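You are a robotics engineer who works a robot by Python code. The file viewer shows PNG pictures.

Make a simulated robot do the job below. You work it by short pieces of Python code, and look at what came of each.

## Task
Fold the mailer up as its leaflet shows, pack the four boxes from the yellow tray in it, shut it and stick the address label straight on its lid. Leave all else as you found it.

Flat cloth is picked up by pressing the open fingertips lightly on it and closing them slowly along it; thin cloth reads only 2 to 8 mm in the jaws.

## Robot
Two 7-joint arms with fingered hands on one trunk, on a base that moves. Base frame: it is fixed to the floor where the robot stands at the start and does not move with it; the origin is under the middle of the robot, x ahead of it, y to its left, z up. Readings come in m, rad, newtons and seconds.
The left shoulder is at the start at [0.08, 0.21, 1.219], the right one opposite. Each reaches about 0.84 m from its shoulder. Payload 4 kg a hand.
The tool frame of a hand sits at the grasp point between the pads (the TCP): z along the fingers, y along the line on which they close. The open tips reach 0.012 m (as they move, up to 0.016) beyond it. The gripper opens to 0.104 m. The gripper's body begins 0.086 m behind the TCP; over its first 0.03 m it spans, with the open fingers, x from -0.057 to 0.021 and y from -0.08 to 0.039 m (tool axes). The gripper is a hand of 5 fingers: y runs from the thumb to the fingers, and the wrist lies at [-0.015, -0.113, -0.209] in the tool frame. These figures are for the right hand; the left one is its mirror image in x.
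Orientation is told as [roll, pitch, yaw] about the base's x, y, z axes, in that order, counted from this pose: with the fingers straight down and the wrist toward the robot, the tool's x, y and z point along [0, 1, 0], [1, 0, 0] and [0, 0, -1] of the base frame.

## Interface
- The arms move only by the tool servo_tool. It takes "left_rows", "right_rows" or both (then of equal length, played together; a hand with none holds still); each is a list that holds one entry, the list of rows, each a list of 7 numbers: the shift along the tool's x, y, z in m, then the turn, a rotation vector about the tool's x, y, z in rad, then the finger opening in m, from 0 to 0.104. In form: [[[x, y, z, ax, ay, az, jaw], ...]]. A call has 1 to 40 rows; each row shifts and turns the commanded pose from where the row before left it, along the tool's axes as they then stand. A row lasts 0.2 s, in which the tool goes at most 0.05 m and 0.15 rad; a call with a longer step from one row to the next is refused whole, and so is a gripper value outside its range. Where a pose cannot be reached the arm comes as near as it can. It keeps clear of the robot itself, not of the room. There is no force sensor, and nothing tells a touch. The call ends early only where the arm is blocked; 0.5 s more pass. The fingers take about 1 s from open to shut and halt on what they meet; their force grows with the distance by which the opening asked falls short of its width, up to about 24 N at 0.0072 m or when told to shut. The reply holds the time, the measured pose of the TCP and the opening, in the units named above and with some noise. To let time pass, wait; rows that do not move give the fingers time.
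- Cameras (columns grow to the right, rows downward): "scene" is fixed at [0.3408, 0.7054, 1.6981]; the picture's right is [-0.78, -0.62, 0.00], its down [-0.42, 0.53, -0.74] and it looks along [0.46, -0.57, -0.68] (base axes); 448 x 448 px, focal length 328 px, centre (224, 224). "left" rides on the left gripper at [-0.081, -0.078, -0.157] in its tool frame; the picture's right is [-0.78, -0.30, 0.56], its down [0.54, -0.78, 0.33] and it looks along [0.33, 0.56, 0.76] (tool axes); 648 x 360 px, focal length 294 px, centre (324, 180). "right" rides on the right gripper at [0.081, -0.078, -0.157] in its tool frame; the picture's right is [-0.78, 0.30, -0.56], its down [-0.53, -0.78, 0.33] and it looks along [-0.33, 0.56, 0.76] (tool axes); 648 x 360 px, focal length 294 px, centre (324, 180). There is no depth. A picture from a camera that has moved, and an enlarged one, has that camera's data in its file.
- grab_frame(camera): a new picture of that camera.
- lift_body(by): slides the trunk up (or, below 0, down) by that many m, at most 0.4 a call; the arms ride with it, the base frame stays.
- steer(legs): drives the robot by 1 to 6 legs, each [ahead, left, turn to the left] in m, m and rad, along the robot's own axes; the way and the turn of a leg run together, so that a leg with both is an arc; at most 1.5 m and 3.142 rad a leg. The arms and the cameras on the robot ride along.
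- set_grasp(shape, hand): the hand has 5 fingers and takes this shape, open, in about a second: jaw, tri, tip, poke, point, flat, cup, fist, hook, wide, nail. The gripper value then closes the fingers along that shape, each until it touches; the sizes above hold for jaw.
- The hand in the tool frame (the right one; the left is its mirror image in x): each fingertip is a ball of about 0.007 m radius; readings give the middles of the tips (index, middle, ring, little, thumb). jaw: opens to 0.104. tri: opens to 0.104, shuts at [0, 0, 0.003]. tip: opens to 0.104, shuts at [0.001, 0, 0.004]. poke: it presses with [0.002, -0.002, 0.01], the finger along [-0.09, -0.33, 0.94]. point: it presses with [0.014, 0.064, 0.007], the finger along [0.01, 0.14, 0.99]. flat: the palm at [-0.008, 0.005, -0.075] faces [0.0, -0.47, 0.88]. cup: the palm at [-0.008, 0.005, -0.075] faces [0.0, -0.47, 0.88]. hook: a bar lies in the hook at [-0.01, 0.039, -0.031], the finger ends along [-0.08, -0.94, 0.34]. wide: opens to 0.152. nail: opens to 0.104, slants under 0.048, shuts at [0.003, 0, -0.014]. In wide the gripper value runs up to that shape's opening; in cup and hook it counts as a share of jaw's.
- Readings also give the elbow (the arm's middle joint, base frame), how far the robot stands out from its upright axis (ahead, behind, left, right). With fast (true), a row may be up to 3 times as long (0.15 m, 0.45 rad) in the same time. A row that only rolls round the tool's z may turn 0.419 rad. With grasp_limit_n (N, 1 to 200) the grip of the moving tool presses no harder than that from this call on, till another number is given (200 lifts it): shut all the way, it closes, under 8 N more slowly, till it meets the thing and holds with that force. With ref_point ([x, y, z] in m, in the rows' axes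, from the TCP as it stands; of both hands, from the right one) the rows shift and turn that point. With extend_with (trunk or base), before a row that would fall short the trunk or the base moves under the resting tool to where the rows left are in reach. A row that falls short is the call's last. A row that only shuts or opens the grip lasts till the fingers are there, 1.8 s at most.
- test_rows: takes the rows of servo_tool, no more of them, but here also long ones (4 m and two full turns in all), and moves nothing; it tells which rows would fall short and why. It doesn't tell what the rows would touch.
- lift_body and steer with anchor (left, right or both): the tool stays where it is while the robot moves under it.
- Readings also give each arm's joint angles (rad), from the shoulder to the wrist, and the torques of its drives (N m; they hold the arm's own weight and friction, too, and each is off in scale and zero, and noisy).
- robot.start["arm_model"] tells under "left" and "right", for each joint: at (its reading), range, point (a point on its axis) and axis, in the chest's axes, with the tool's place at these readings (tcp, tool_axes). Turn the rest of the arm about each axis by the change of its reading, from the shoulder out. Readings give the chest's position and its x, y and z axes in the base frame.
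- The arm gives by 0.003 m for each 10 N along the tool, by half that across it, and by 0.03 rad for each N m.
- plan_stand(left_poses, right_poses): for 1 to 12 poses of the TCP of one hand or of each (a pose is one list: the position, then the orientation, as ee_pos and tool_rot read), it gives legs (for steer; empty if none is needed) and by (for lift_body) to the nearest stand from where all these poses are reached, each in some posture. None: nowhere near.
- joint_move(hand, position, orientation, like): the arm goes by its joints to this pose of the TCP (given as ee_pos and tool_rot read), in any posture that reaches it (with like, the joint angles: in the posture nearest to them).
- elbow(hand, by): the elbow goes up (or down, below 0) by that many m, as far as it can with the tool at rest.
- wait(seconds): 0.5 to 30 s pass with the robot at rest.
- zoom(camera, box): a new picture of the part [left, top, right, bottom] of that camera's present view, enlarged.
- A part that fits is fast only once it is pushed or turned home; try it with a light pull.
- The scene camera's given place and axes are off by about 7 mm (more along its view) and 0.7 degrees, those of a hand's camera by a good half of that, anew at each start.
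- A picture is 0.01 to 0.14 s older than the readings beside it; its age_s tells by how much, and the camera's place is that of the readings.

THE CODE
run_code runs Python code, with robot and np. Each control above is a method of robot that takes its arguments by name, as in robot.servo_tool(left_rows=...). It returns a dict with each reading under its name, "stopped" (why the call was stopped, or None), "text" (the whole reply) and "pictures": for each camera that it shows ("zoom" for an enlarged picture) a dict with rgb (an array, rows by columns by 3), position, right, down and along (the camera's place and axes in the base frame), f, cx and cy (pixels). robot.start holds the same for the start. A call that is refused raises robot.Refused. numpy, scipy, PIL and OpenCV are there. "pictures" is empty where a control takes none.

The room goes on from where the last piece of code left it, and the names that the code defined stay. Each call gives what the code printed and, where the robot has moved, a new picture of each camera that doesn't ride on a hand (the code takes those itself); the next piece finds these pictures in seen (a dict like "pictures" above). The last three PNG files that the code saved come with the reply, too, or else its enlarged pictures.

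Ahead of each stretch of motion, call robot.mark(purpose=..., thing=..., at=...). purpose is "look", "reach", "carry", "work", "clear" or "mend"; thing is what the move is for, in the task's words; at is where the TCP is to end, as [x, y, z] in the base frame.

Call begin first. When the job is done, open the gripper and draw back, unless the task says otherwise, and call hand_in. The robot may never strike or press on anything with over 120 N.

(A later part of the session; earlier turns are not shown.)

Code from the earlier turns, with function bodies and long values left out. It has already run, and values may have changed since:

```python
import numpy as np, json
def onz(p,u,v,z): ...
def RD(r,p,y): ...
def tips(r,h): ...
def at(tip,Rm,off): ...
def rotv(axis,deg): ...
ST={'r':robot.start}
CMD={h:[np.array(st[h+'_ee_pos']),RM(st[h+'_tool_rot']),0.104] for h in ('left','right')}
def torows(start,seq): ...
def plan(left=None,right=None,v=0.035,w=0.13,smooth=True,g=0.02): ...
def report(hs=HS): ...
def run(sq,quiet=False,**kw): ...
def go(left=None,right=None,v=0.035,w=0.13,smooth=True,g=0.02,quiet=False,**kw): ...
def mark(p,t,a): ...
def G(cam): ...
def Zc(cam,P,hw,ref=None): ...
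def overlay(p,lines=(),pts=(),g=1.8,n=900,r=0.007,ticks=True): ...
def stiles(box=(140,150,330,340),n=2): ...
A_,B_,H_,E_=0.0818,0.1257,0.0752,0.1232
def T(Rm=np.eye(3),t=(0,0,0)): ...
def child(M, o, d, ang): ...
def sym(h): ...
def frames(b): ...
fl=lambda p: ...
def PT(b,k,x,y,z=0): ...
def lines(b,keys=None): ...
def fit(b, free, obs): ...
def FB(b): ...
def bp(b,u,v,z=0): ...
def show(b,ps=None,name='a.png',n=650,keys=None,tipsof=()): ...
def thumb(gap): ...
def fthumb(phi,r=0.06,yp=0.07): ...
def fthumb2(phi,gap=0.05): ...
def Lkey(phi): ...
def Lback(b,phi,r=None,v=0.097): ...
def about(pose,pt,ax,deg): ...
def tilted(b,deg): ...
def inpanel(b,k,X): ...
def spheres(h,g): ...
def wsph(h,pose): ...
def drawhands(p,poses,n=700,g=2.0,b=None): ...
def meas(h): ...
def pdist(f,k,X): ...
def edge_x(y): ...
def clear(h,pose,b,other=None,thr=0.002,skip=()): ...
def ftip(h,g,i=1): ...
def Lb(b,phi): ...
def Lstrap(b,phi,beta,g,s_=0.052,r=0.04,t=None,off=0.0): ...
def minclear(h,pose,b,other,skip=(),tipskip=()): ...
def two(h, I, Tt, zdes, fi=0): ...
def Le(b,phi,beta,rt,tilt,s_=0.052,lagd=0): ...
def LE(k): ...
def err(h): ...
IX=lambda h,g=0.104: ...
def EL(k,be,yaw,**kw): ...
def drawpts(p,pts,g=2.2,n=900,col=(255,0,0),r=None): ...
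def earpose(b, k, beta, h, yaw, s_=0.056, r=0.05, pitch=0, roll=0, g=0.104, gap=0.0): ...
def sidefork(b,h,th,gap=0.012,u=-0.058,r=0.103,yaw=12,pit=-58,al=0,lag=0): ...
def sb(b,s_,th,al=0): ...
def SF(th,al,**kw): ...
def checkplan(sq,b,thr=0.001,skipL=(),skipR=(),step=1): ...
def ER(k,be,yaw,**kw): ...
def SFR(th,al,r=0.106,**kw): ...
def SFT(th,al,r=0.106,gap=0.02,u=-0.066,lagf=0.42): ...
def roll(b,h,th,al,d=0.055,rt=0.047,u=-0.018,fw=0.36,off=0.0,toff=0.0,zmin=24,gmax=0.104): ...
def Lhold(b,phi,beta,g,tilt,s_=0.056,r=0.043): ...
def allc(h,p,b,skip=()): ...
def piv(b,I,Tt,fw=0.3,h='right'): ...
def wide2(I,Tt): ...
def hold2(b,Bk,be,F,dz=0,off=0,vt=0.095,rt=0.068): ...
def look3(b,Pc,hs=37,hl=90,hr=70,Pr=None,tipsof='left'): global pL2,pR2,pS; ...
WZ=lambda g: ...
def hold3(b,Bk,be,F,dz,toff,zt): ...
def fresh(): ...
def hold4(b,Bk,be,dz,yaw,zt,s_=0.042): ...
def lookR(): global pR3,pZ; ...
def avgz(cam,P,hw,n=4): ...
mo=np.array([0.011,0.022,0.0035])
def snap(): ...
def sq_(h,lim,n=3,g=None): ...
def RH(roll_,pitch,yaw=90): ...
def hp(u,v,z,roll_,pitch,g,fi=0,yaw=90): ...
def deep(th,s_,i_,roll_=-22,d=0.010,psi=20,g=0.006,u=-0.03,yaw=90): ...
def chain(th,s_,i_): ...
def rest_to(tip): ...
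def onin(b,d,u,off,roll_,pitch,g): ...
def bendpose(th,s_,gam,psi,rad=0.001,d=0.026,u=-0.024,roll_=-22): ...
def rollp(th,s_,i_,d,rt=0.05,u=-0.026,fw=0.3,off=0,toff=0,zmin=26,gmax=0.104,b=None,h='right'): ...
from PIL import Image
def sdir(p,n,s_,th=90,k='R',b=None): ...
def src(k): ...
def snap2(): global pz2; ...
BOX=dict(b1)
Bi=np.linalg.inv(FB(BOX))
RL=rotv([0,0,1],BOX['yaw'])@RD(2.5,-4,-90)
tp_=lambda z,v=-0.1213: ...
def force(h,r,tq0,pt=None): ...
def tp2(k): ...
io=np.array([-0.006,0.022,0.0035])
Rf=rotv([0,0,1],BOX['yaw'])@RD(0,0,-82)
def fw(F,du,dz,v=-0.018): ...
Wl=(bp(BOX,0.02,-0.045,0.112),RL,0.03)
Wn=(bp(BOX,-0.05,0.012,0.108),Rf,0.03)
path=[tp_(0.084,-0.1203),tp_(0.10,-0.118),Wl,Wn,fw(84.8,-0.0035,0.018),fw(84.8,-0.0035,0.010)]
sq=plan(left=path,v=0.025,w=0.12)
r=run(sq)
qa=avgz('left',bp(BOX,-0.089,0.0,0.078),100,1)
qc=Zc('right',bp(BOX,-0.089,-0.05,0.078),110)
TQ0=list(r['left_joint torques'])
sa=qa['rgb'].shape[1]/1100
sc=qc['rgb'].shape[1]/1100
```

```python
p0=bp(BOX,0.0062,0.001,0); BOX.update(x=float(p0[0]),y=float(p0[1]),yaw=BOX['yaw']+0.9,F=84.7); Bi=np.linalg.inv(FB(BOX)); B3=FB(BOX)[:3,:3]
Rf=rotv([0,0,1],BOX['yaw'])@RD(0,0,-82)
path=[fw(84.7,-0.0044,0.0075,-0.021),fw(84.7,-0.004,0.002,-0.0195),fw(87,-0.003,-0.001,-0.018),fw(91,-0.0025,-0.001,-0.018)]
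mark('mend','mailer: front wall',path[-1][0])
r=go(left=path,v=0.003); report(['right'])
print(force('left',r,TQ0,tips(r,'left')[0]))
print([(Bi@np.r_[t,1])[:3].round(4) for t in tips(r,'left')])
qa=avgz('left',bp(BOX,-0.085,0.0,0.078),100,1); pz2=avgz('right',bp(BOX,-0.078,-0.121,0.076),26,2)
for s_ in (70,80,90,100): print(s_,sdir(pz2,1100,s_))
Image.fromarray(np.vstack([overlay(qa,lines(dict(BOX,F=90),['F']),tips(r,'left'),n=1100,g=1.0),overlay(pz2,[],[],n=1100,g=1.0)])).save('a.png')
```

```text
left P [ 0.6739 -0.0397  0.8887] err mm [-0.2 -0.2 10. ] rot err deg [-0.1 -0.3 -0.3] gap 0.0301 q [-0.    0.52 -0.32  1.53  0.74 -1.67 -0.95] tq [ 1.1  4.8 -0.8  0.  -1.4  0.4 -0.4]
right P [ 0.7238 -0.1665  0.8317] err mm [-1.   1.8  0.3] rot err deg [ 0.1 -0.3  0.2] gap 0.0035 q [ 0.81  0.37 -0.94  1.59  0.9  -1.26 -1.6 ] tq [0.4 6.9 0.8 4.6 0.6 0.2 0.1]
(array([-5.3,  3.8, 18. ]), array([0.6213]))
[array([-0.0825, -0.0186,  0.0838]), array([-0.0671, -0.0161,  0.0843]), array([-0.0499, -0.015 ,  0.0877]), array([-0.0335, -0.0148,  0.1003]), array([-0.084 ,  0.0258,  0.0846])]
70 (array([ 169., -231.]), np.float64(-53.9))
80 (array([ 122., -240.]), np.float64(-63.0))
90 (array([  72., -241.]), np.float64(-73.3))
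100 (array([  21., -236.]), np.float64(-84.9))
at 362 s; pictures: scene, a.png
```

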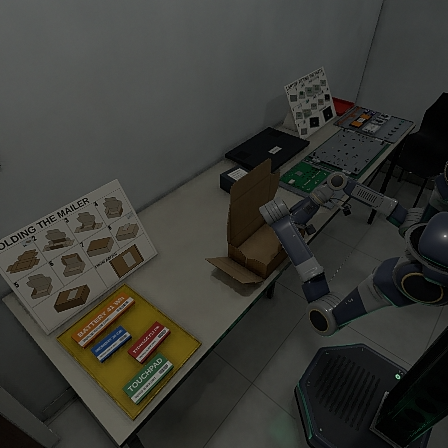

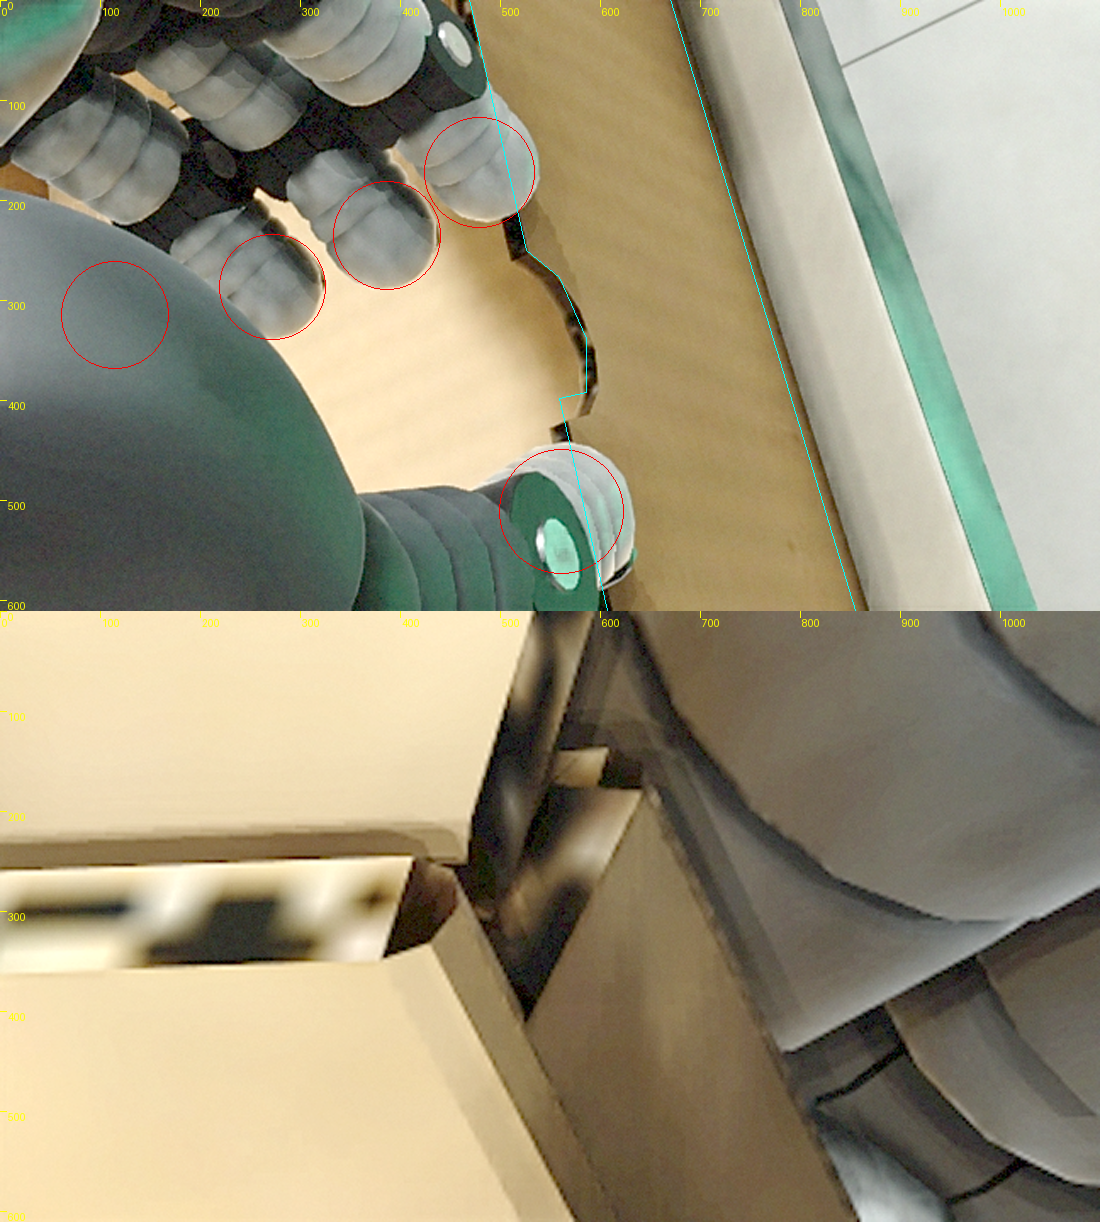

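```python
BOX.update(F=90); bq=dict(BOX)
RL=rotv([0,0,1],BOX['yaw'])@RD(2.5,-4,-90)
tp_=lambda z,v=-0.1213,u=0.034:(at(bp(BOX,u,v,z),RL,mo),RL,0.03)
Wl=(bp(BOX,0.02,-0.045,0.112),RL,0.03); Wn=(bp(BOX,-0.055,0.014,0.106),Rf,0.03)
path=[fw(91,-0.0025,0.008,-0.018),fw(91,-0.0025,0.02,-0.014),Wn,Wl,tp_(0.099,-0.118),tp_(0.0905,-0.1205)]
sq=plan(left=path,v=0.025,w=0.12)
bad=checkplan(sq,BOX,thr=0.002)
mark('reach','mailer: ridge of the right double wall',path[-1][0])
r=run(sq); report(['right']); TQ0=list(r['left_joint torques'])
print([(Bi@np.r_[t,1])[:3].round(4) for t in tips(r,'left')]); print([(Bi@np.r_[t,1])[:3].round(4) for t in tips(r,'right')])
snap2()
```

```text
11 rows 0 l F:ttip 1 | 7 l HAND:itip 0
left P [ 0.7743 -0.1438  0.8928] err mm [ 0.4  1.7 -0.2] rot err deg [ 0.1 -0.  -0.3] gap 0.0296 q [-0.24  0.92 -0.29  0.86  0.87 -1.41 -1.15] tq [ 1.5 13.9  0.8  6.5  0.7  0.3 -0. ]
right P [ 0.7242 -0.1667  0.8315] err mm [-0.6  1.6  0.1] rot err deg [ 0.  -0.1  0.2] gap 0.005 q [ 0.81  0.37 -0.95  1.6   0.9  -1.26 -1.6 ] tq [0.3 6.6 1.1 4.5 0.6 1.  0. ]
[array([ 0.0175, -0.1186,  0.0892]), array([ 0.0336, -0.1189,  0.0903]), array([ 0.0506, -0.1199,  0.0944]), array([ 0.0663, -0.1211,  0.1077]), array([ 0.0233, -0.0743,  0.0863])]
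[array([-0.0297, -0.1104,  0.024 ]), array([-0.0151, -0.1096,  0.0328]), array([-0.0019, -0.1081,  0.0435]), array([ 0.0044, -0.1099,  0.0619]), array([-0.0245, -0.1315,  0.028 ])]
70 (array([ 185., -254.]), np.float64(-54.0))
80 (array([ 133., -263.]), np.float64(-63.2))
90 (array([  78., -264.]), np.float64(-73.6))
100 (array([  21., -258.]), np.float64(-85.3))
at 366 s; pictures: scene, a.png, b.png
```

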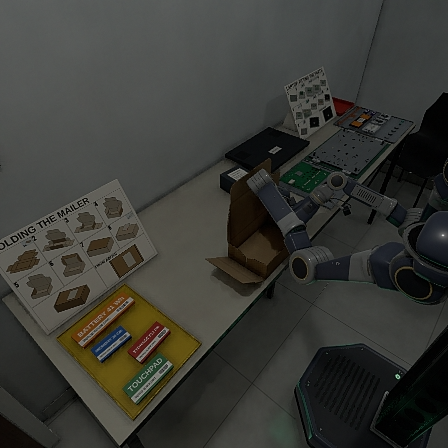

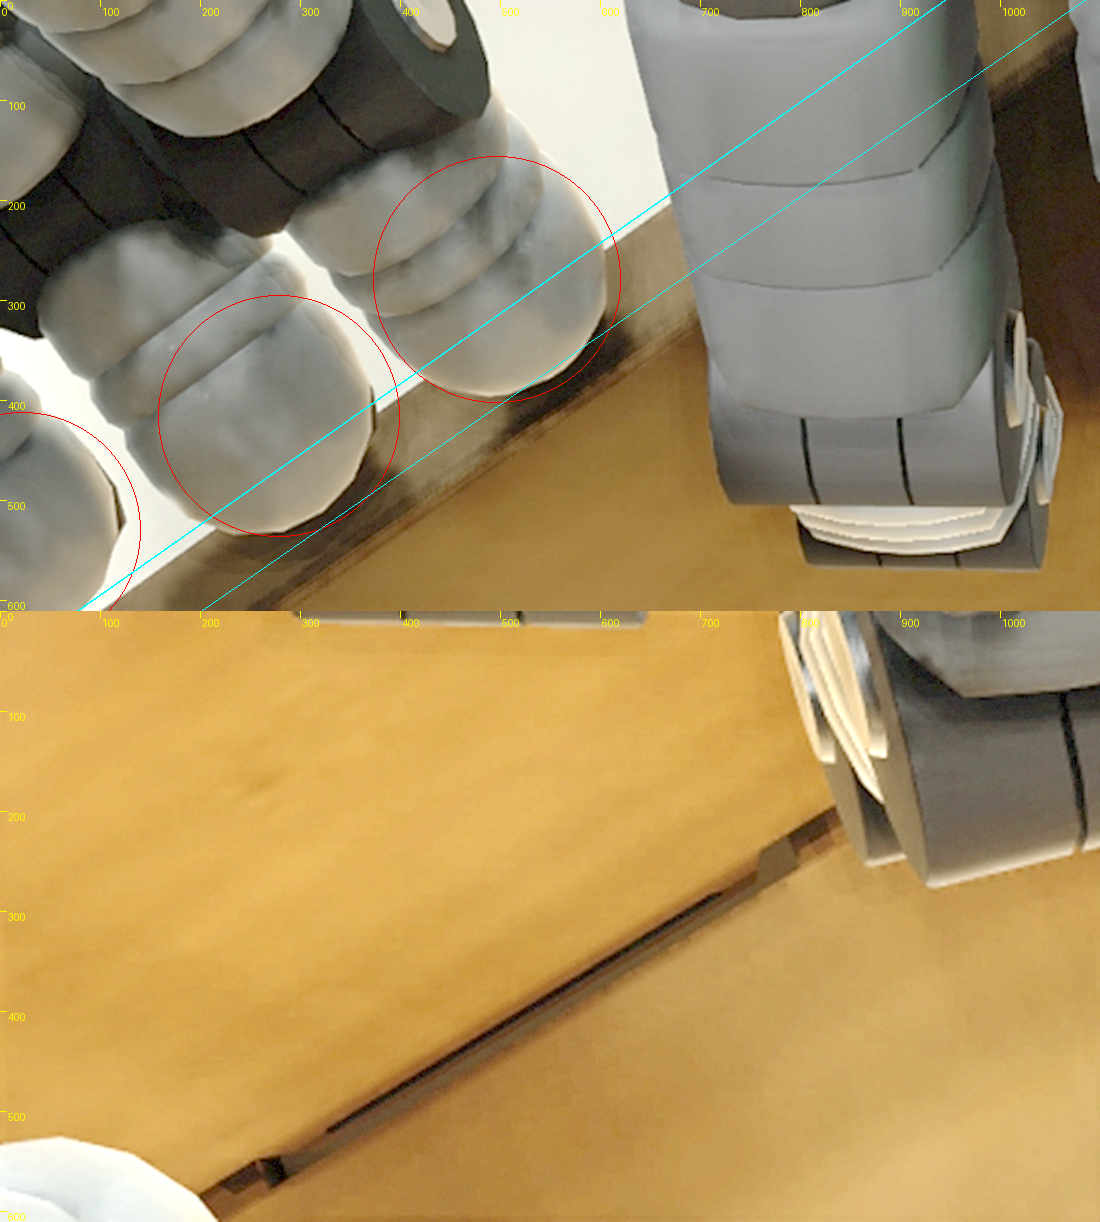

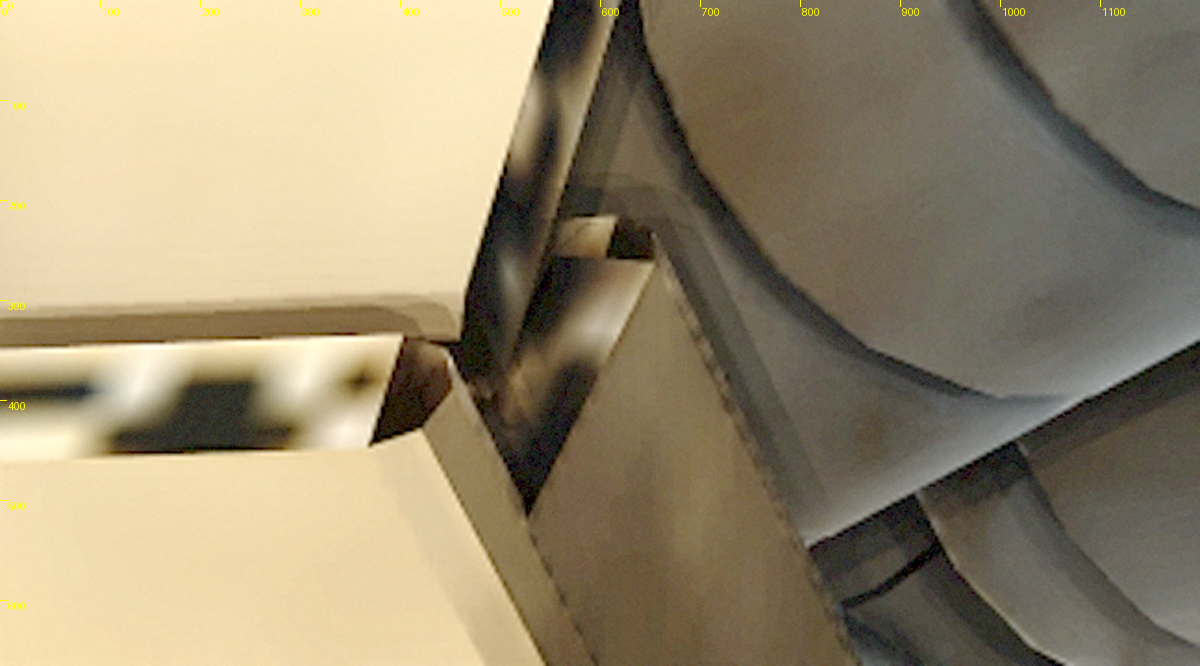

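```python
mark('work','mailer: tabs of the right inner wall into their slots',tp2(2.2)[0])
r=go(left=[tp_(0.0858,-0.1213),tp2(0.5),tp2(1.2),tp2(2.2)],v=0.004); report(['right'])
print(force('left',r,TQ0,np.mean(tips(r,'left')[:2],0)))
print([(Bi@np.r_[t,1])[:3].round(4) for t in tips(r,'left')]); print([(Bi@np.r_[t,1])[:3].round(4) for t in tips(r,'right')])
snap2()
```

```text
left P [ 0.7744 -0.1433  0.888 ] err mm [ 1.4 -4.9 19.4] rot err deg [-2.4 -0.5 -0.4] gap 0.031 q [-0.22  0.9  -0.28  0.84  0.9  -1.38 -1.2 ] tq [ 3.4 -0.1 -3.5 -4.5 -4.5 -0.9 -0.7]
right P [ 0.7234 -0.1665  0.8317] err mm [-1.4  1.8  0.3] rot err deg [-0.  -0.3  0.1] gap 0.0034 q [ 0.81  0.37 -0.94  1.59  0.9  -1.26 -1.6 ] tq [-0.1  7.   1.   4.4  0.7  0.5  0.1]
(array([-5.5, -0.7, 30.1]), array([1.5909]))
[array([ 0.0181, -0.1195,  0.0854]), array([ 0.0347, -0.1199,  0.0858]), array([ 0.0506, -0.1193,  0.0909]), array([ 0.0662, -0.12  ,  0.1044]), array([ 0.0235, -0.0741,  0.0805])]
[array([-0.0305, -0.1102,  0.0242]), array([-0.0159, -0.1094,  0.033 ]), array([-0.0027, -0.1079,  0.0438]), array([ 0.0042, -0.1095,  0.0622]), array([-0.0234, -0.1319,  0.0272])]
70 (array([ 183., -253.]), np.float64(-54.1))
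80 (array([ 133., -262.]), np.float64(-63.2))
90 (array([  78., -264.]), np.float64(-73.5))
100 (array([  22., -257.]), np.float64(-85.0))
at 368 s; pictures: scene, a.png, b.png
```

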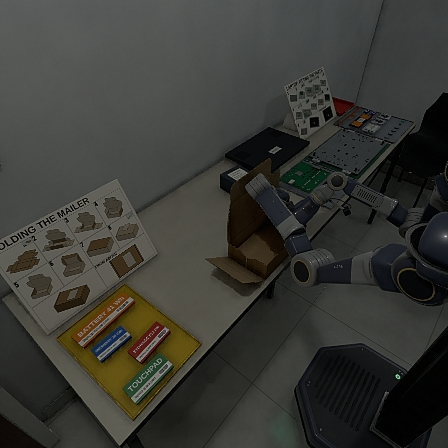

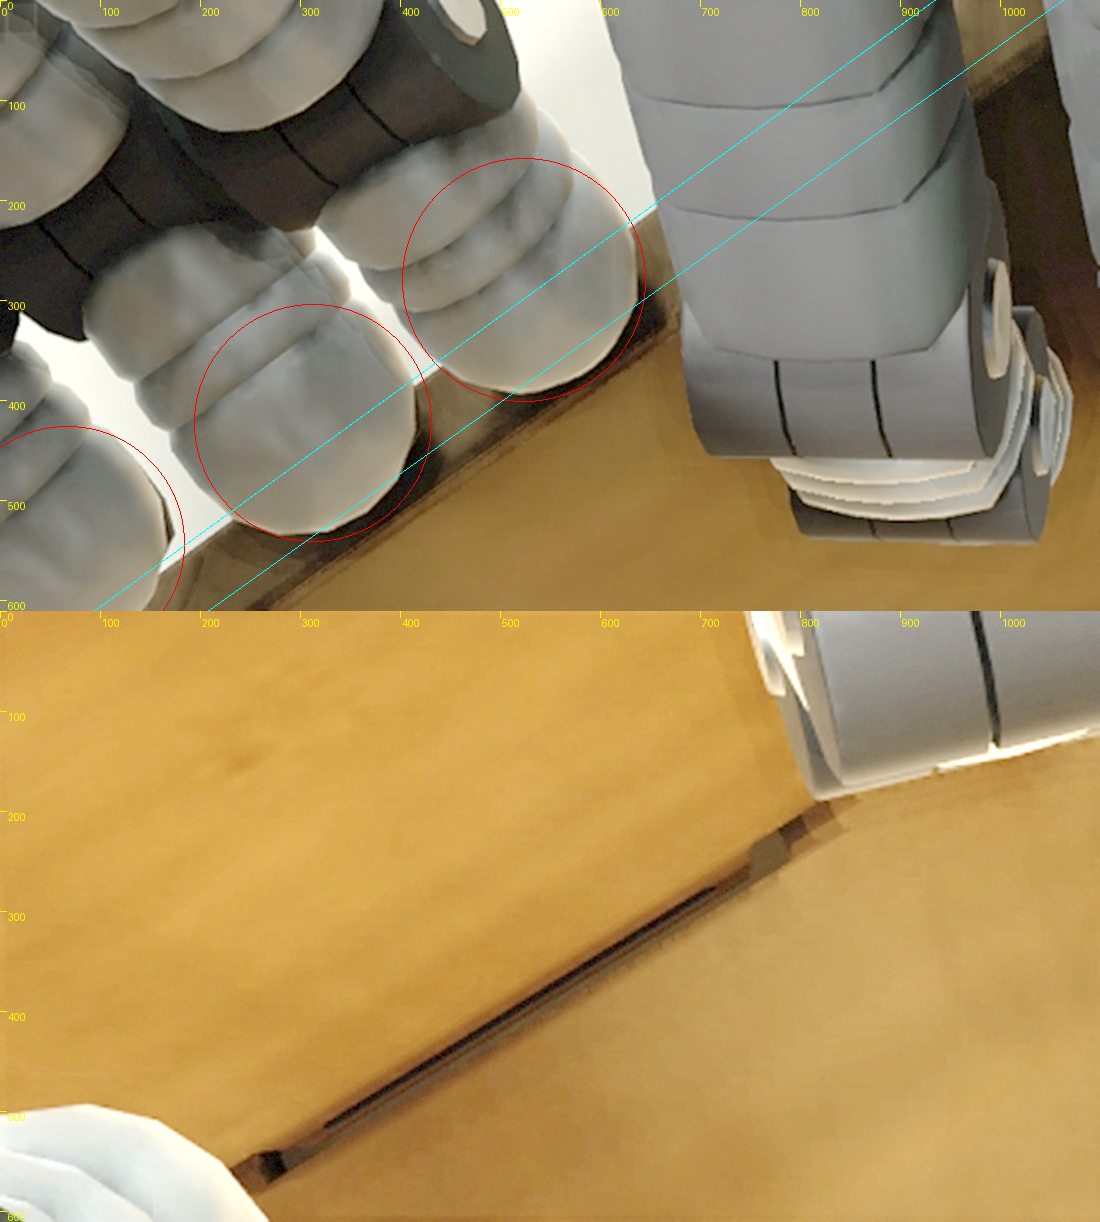

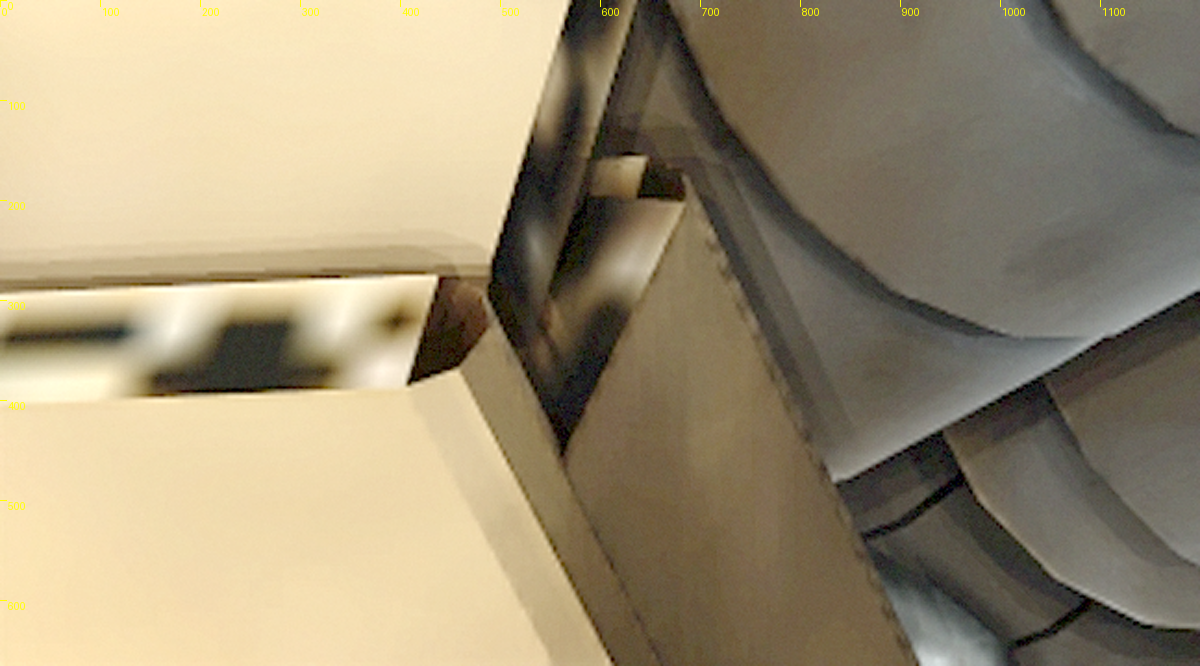

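```python
mark('work','mailer: tabs of the right inner wall into their slots',CMD['right'][0])
r=sq_('right',14,3,0.012); report()
print(force('left',r,TQ0,np.mean(tips(r,'left')[:2],0)))
print([(Bi@np.r_[t,1])[:3].round(4) for t in tips(r,'left')]); print([(Bi@np.r_[t,1])[:3].round(4) for t in tips(r,'right')])
snap2()
```

```text
14 [0.0063, 0.0128, 0.0028] [0.0, -0.0144, 0.0027] 0.0121 left err [ 0.0016 -0.0045  0.0194] [np.float64(0.0854), np.float64(0.0861)]
left P [ 0.7746 -0.1429  0.888 ] err mm [ 1.6 -4.5 19.4] rot err deg [-2.4 -0.4 -0.3] gap 0.0305 q [-0.22  0.91 -0.27  0.84  0.9  -1.38 -1.2 ] tq [ 2.6 -0.2 -3.8 -3.8 -4.2 -1.  -0.6]
right P [ 0.723  -0.1657  0.8328] err mm [-1.8  2.6  1.4] rot err deg [-0.  -0.3  0.1] gap 0.0121 q [ 0.81  0.37 -0.94  1.59  0.9  -1.26 -1.6 ] tq [0.4 7.  1.2 4.3 0.6 0.9 0. ]
(array([-4.1,  0.1, 29.2]), array([0.875]))
[array([ 0.0183, -0.1191,  0.0854]), array([ 0.0345, -0.1183,  0.0861]), array([ 0.0509, -0.1189,  0.0908]), array([ 0.0665, -0.1195,  0.1043]), array([ 0.0237, -0.0737,  0.0805])]
[array([-0.032 , -0.1074,  0.0264]), array([-0.0162, -0.1069,  0.0337]), array([-0.0029, -0.1062,  0.0449]), array([ 0.0035, -0.1036,  0.0632]), array([-0.0255, -0.1344,  0.0294])]
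70 (array([ 184., -253.]), np.float64(-53.9))
80 (array([ 134., -263.]), np.float64(-63.0))
90 (array([  80., -264.]), np.float64(-73.2))
100 (array([  24., -258.]), np.float64(-84.7))
at 369 s; pictures: scene, a.png, b.png
```

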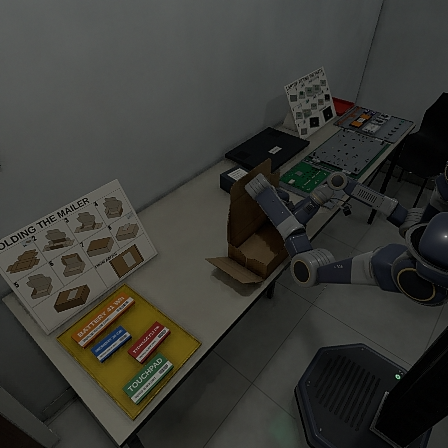

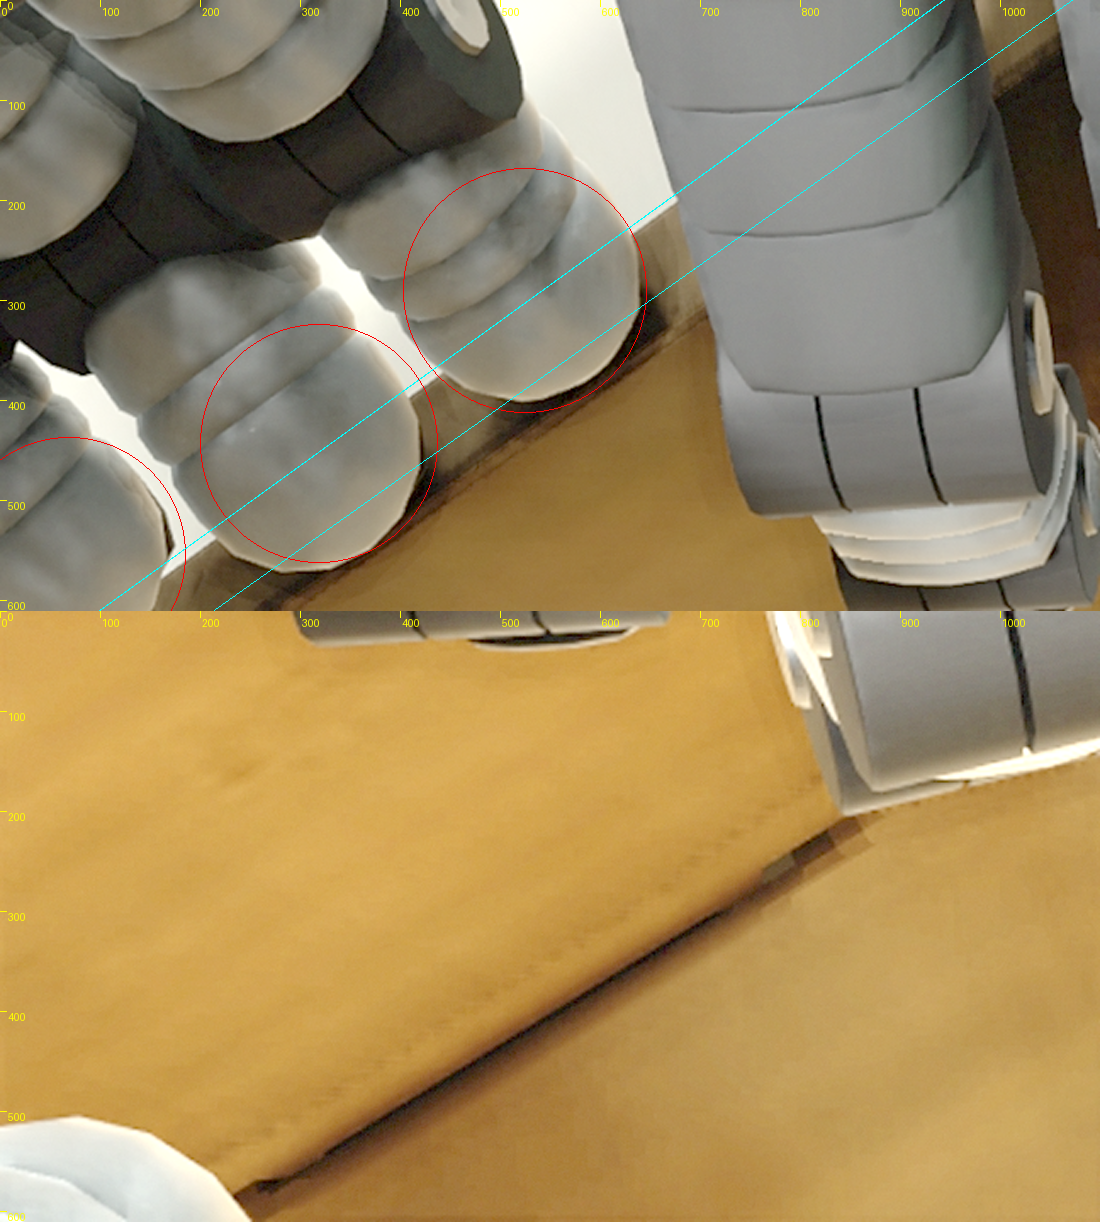

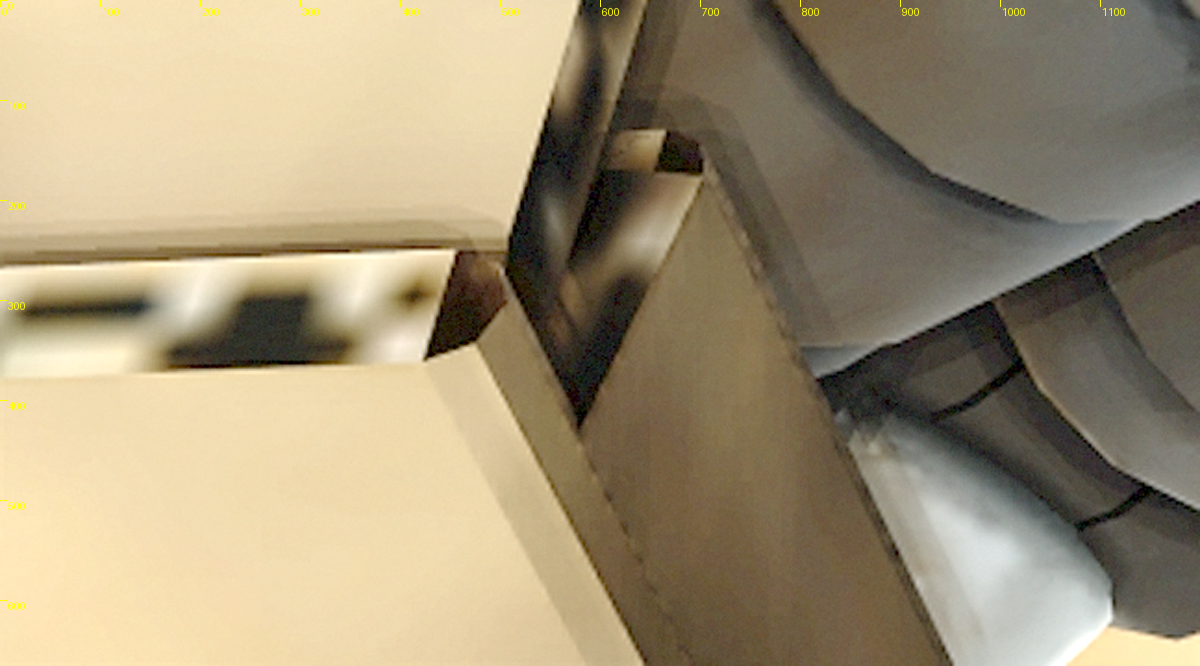

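```python
pW=avgz('scene',bp(BOX,0.06,0.11,0.05),24,3)
b0=dict(BOX,Bk=88,lid=0)
pz3=avgz('right',bp(BOX,0.082,-0.126,0.04),50,3)
Image.fromarray(np.hstack([overlay(pW,lines(b0),[],n=900,g=1.0),overlay(pW,[],[],n=900,g=1.0)])).save('a.png')
Image.fromarray(np.vstack([overlay(pz3,lines(b0,['Bk','oR','base']),[],n=1000,g=1.0),overlay(avgz('left',bp(BOX,0.078,-0.118,0.04),60,3),[],[],n=1000,g=1.0)])).save('b.png')
```

```text
at 369 s; pictures: a.png, b.png
```

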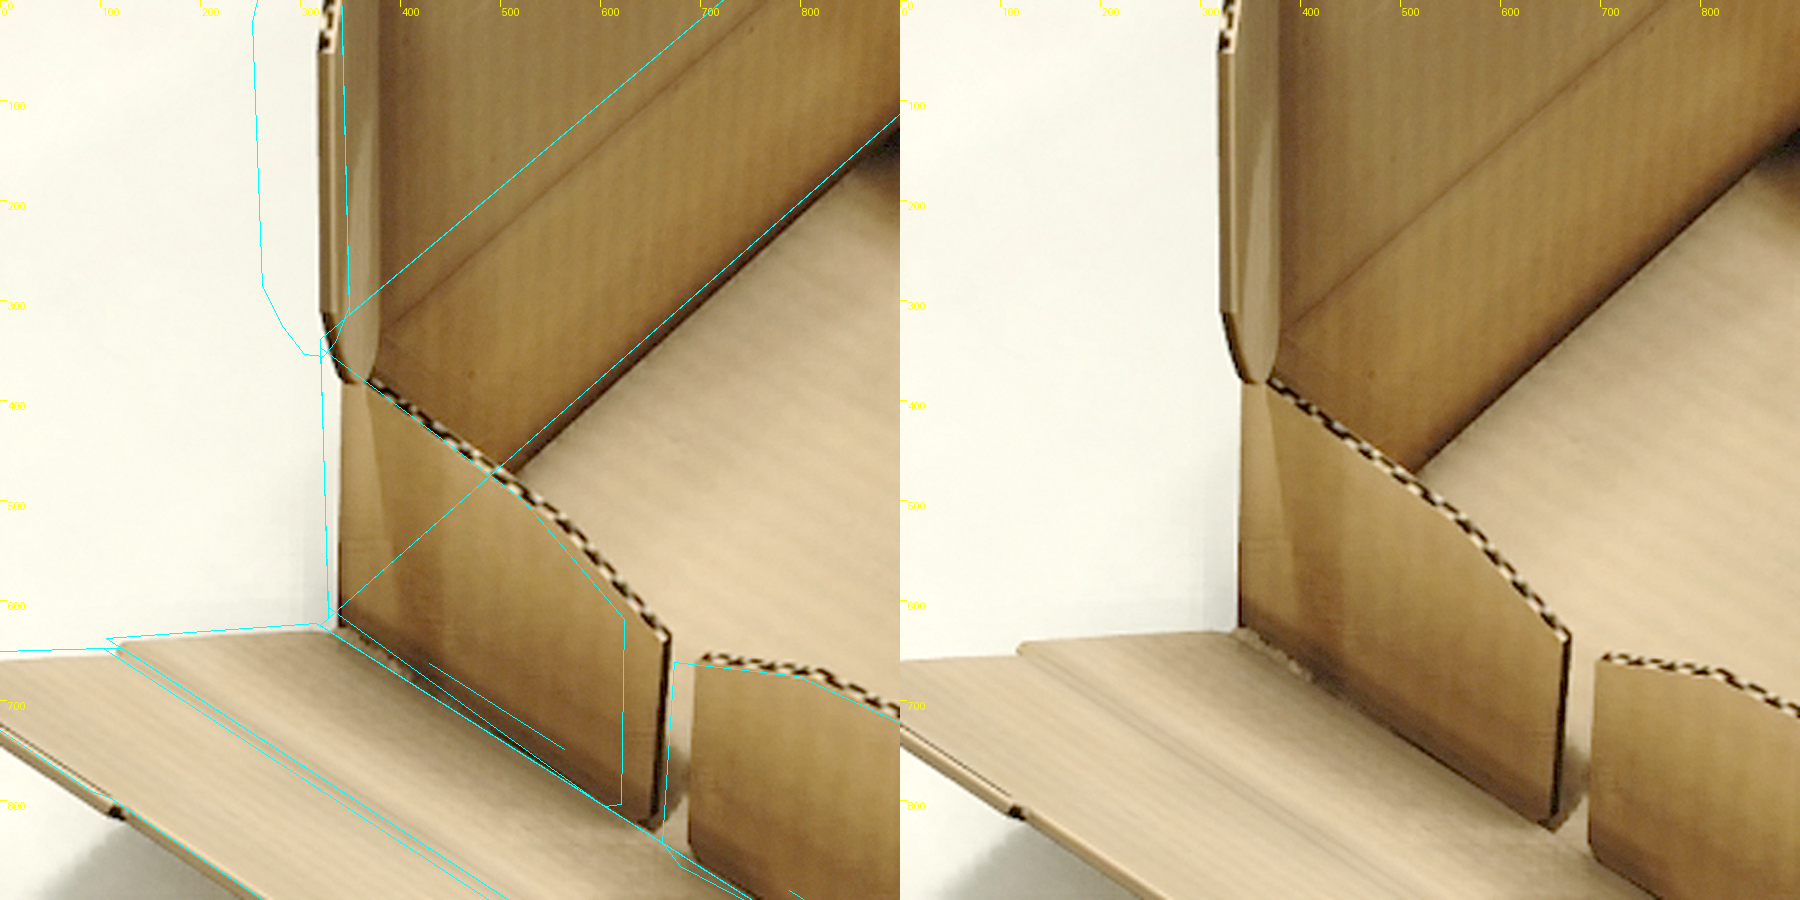

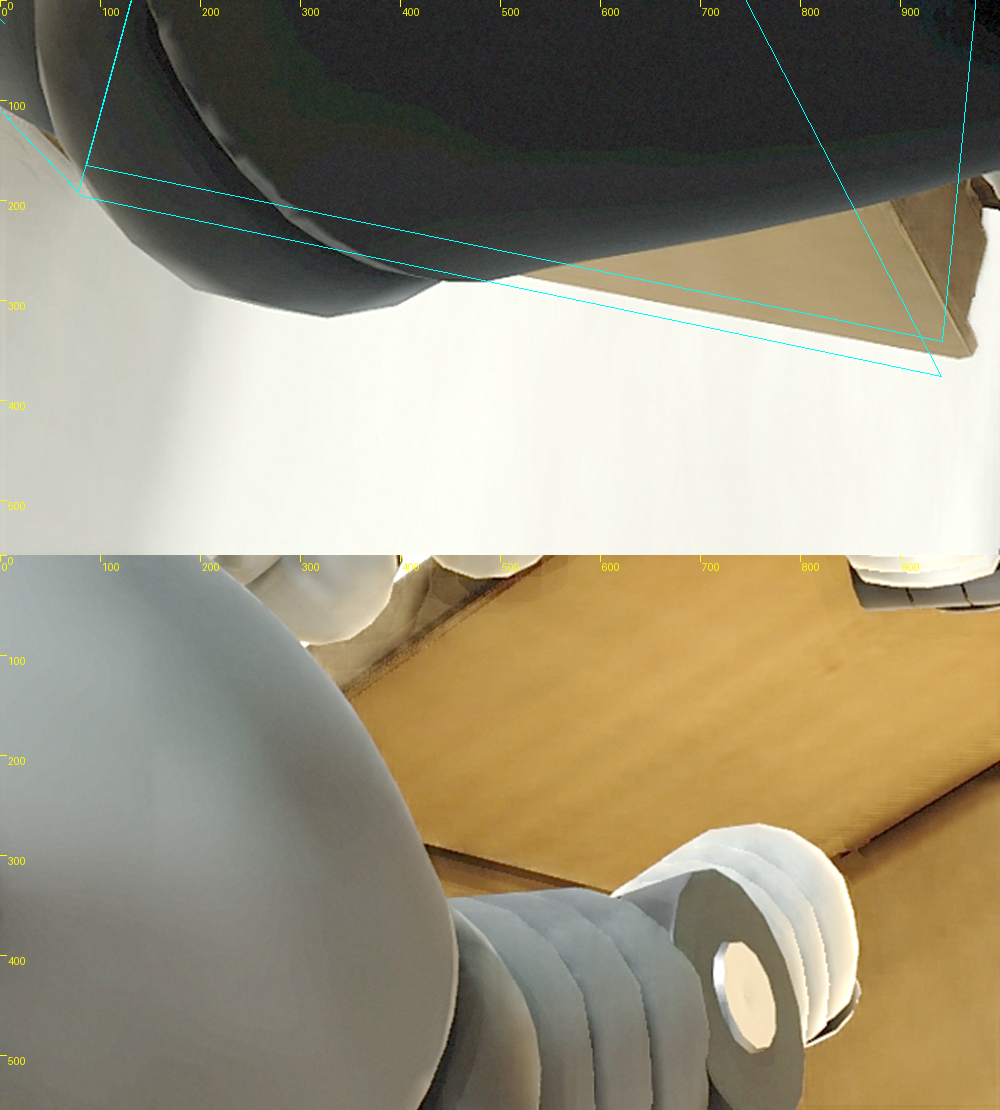

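```python
pz3=avgz('right',bp(BOX,0.02,-0.121,0.085),40,3); pR=G('right')
Image.fromarray(np.vstack([overlay(pz3,lines(BOX,['sR']),tips(ST['r'],'left'),n=1100,g=1.0),overlay(pR,[],[],n=1100,g=2.0)])).save('a.png')
q=avgz('left',bp(BOX,0.03,-0.125,0.095),90,2)
Image.fromarray(overlay(q,[],[],n=1200,g=1.0)).save('b.png')
for n,c,r_ in wsph('left',(meas('left')[0],meas('left')[1],0.03)):
    if n[0] in 'im': print(n,(Bi@np.r_[c,1])[:3].round(4),r_)
```

```text
itip [ 0.0176 -0.118   0.0857] 0.0072
idip [ 0.0167 -0.1269  0.102 ] 0.008
imid [ 0.0151 -0.1291  0.1148] 0.008
ipip [ 0.0134 -0.1314  0.1277] 0.009
iprox [ 0.0114 -0.1226  0.1473] 0.009
imcp [ 0.0094 -0.1138  0.1669] 0.012
mtip [ 0.0346 -0.118   0.0861] 0.0072
mdip [ 0.0338 -0.1271  0.1009] 0.008
mmid [ 0.0329 -0.1294  0.1138] 0.008
mpip [ 0.032  -0.1316  0.1266] 0.009
mprox [ 0.0307 -0.1239  0.1459] 0.009
mmcp [ 0.0295 -0.1161  0.1652] 0.012
at 369 s; pictures: a.png, b.png
```

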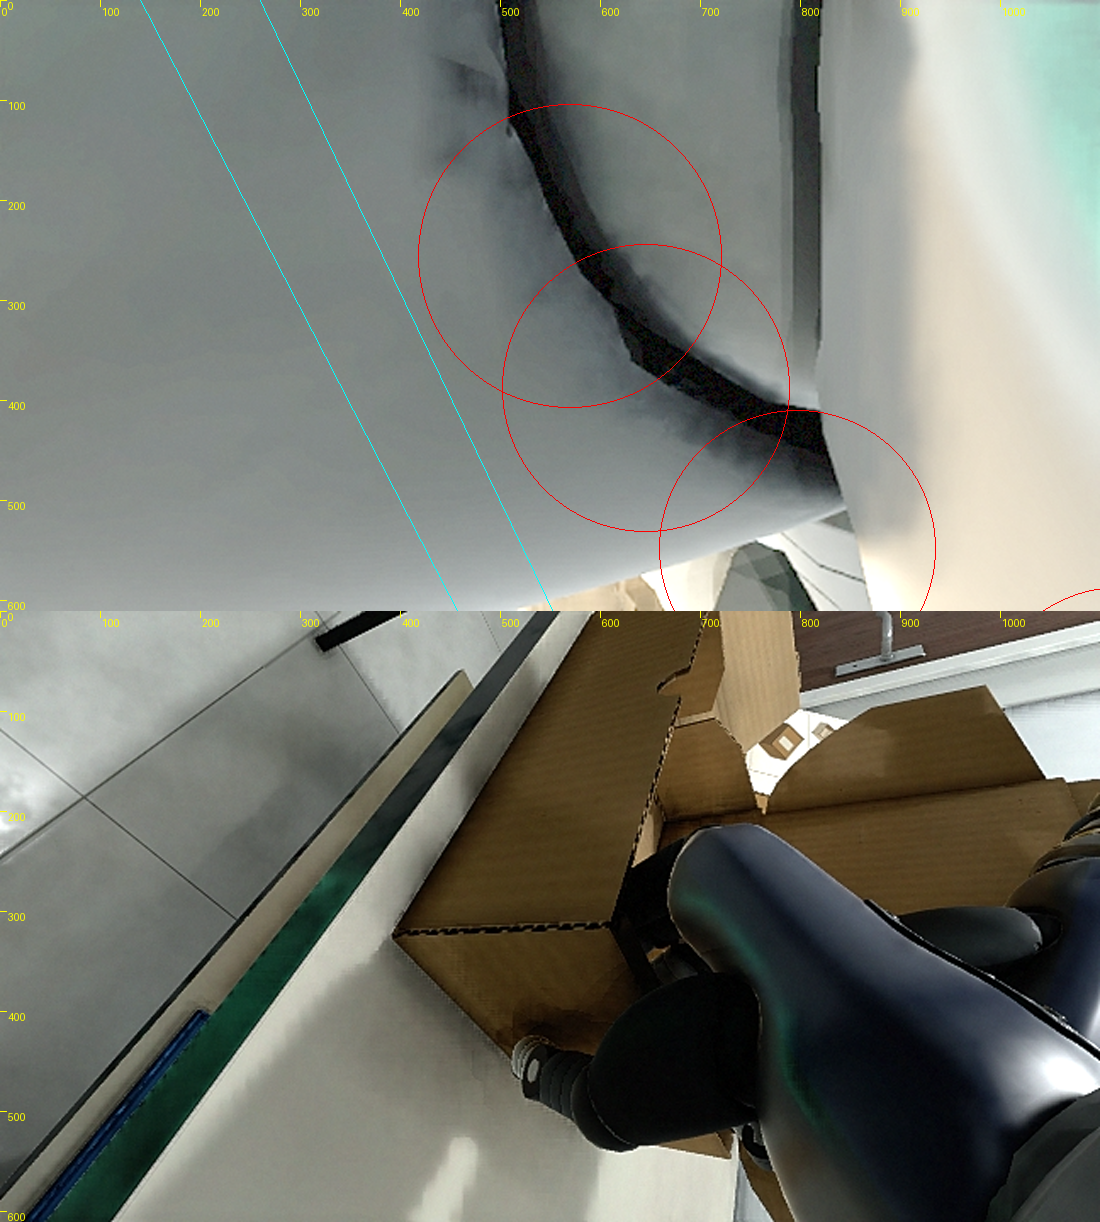

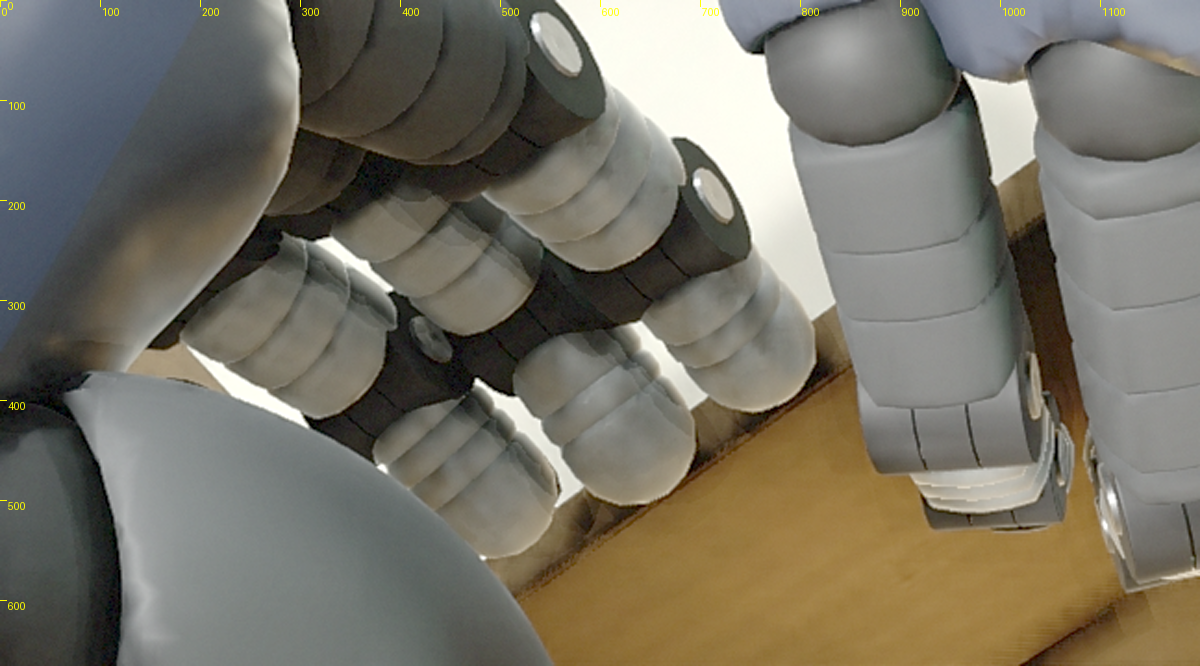

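```python
mark('work','mailer: tabs of the right inner wall into their slots',tp_(0.0885,-0.1185)[0])
r=go(left=[tp2(1.2),tp2(0.4),tp_(0.0875,-0.1208),tp_(0.0890,-0.1188)],v=0.005); report(['right'])
print(force('left',r,TQ0,np.mean(tips(r,'left')[:2],0)))
print([(Bi@np.r_[t,1])[:3].round(4) for t in tips(r,'left')]); print([(Bi@np.r_[t,1])[:3].round(4) for t in tips(r,'right')])
snap2()
```

```text
left P [ 0.7724 -0.1425  0.8923] err mm [-1.5  1.3  0.8] rot err deg [ 0.  -0.  -0.2] gap 0.0294 q [-0.23  0.92 -0.29  0.86  0.87 -1.41 -1.15] tq [ 1.2 13.9  0.9  6.   0.7  0.4 -0.1]
right P [ 0.7241 -0.1652  0.8315] err mm [-0.7  3.1  0.1] rot err deg [ 0.1 -0.1  0.2] gap 0.0121 q [ 0.81  0.37 -0.94  1.6   0.9  -1.26 -1.6 ] tq [0.4 6.5 1.1 4.3 0.5 1.  0. ]
(array([-0.8,  0.9,  0.9]), array([0.1858]))
[array([ 0.0155, -0.1173,  0.0882]), array([ 0.0323, -0.1179,  0.0893]), array([ 0.0487, -0.1187,  0.0939]), array([ 0.0644, -0.1198,  0.1072]), array([ 0.0214, -0.0731,  0.0857])]
[array([-0.031 , -0.1069,  0.0251]), array([-0.0151, -0.1063,  0.0324]), array([-0.0018, -0.1057,  0.0435]), array([ 0.0047, -0.1031,  0.0618]), array([-0.0245, -0.1339,  0.028 ])]
70 (array([ 185., -254.]), np.float64(-53.8))
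80 (array([ 134., -263.]), np.float64(-62.9))
90 (array([  80., -264.]), np.float64(-73.2))
100 (array([  23., -257.]), np.float64(-84.9))
at 371 s; pictures: scene, a.png, b.png
```

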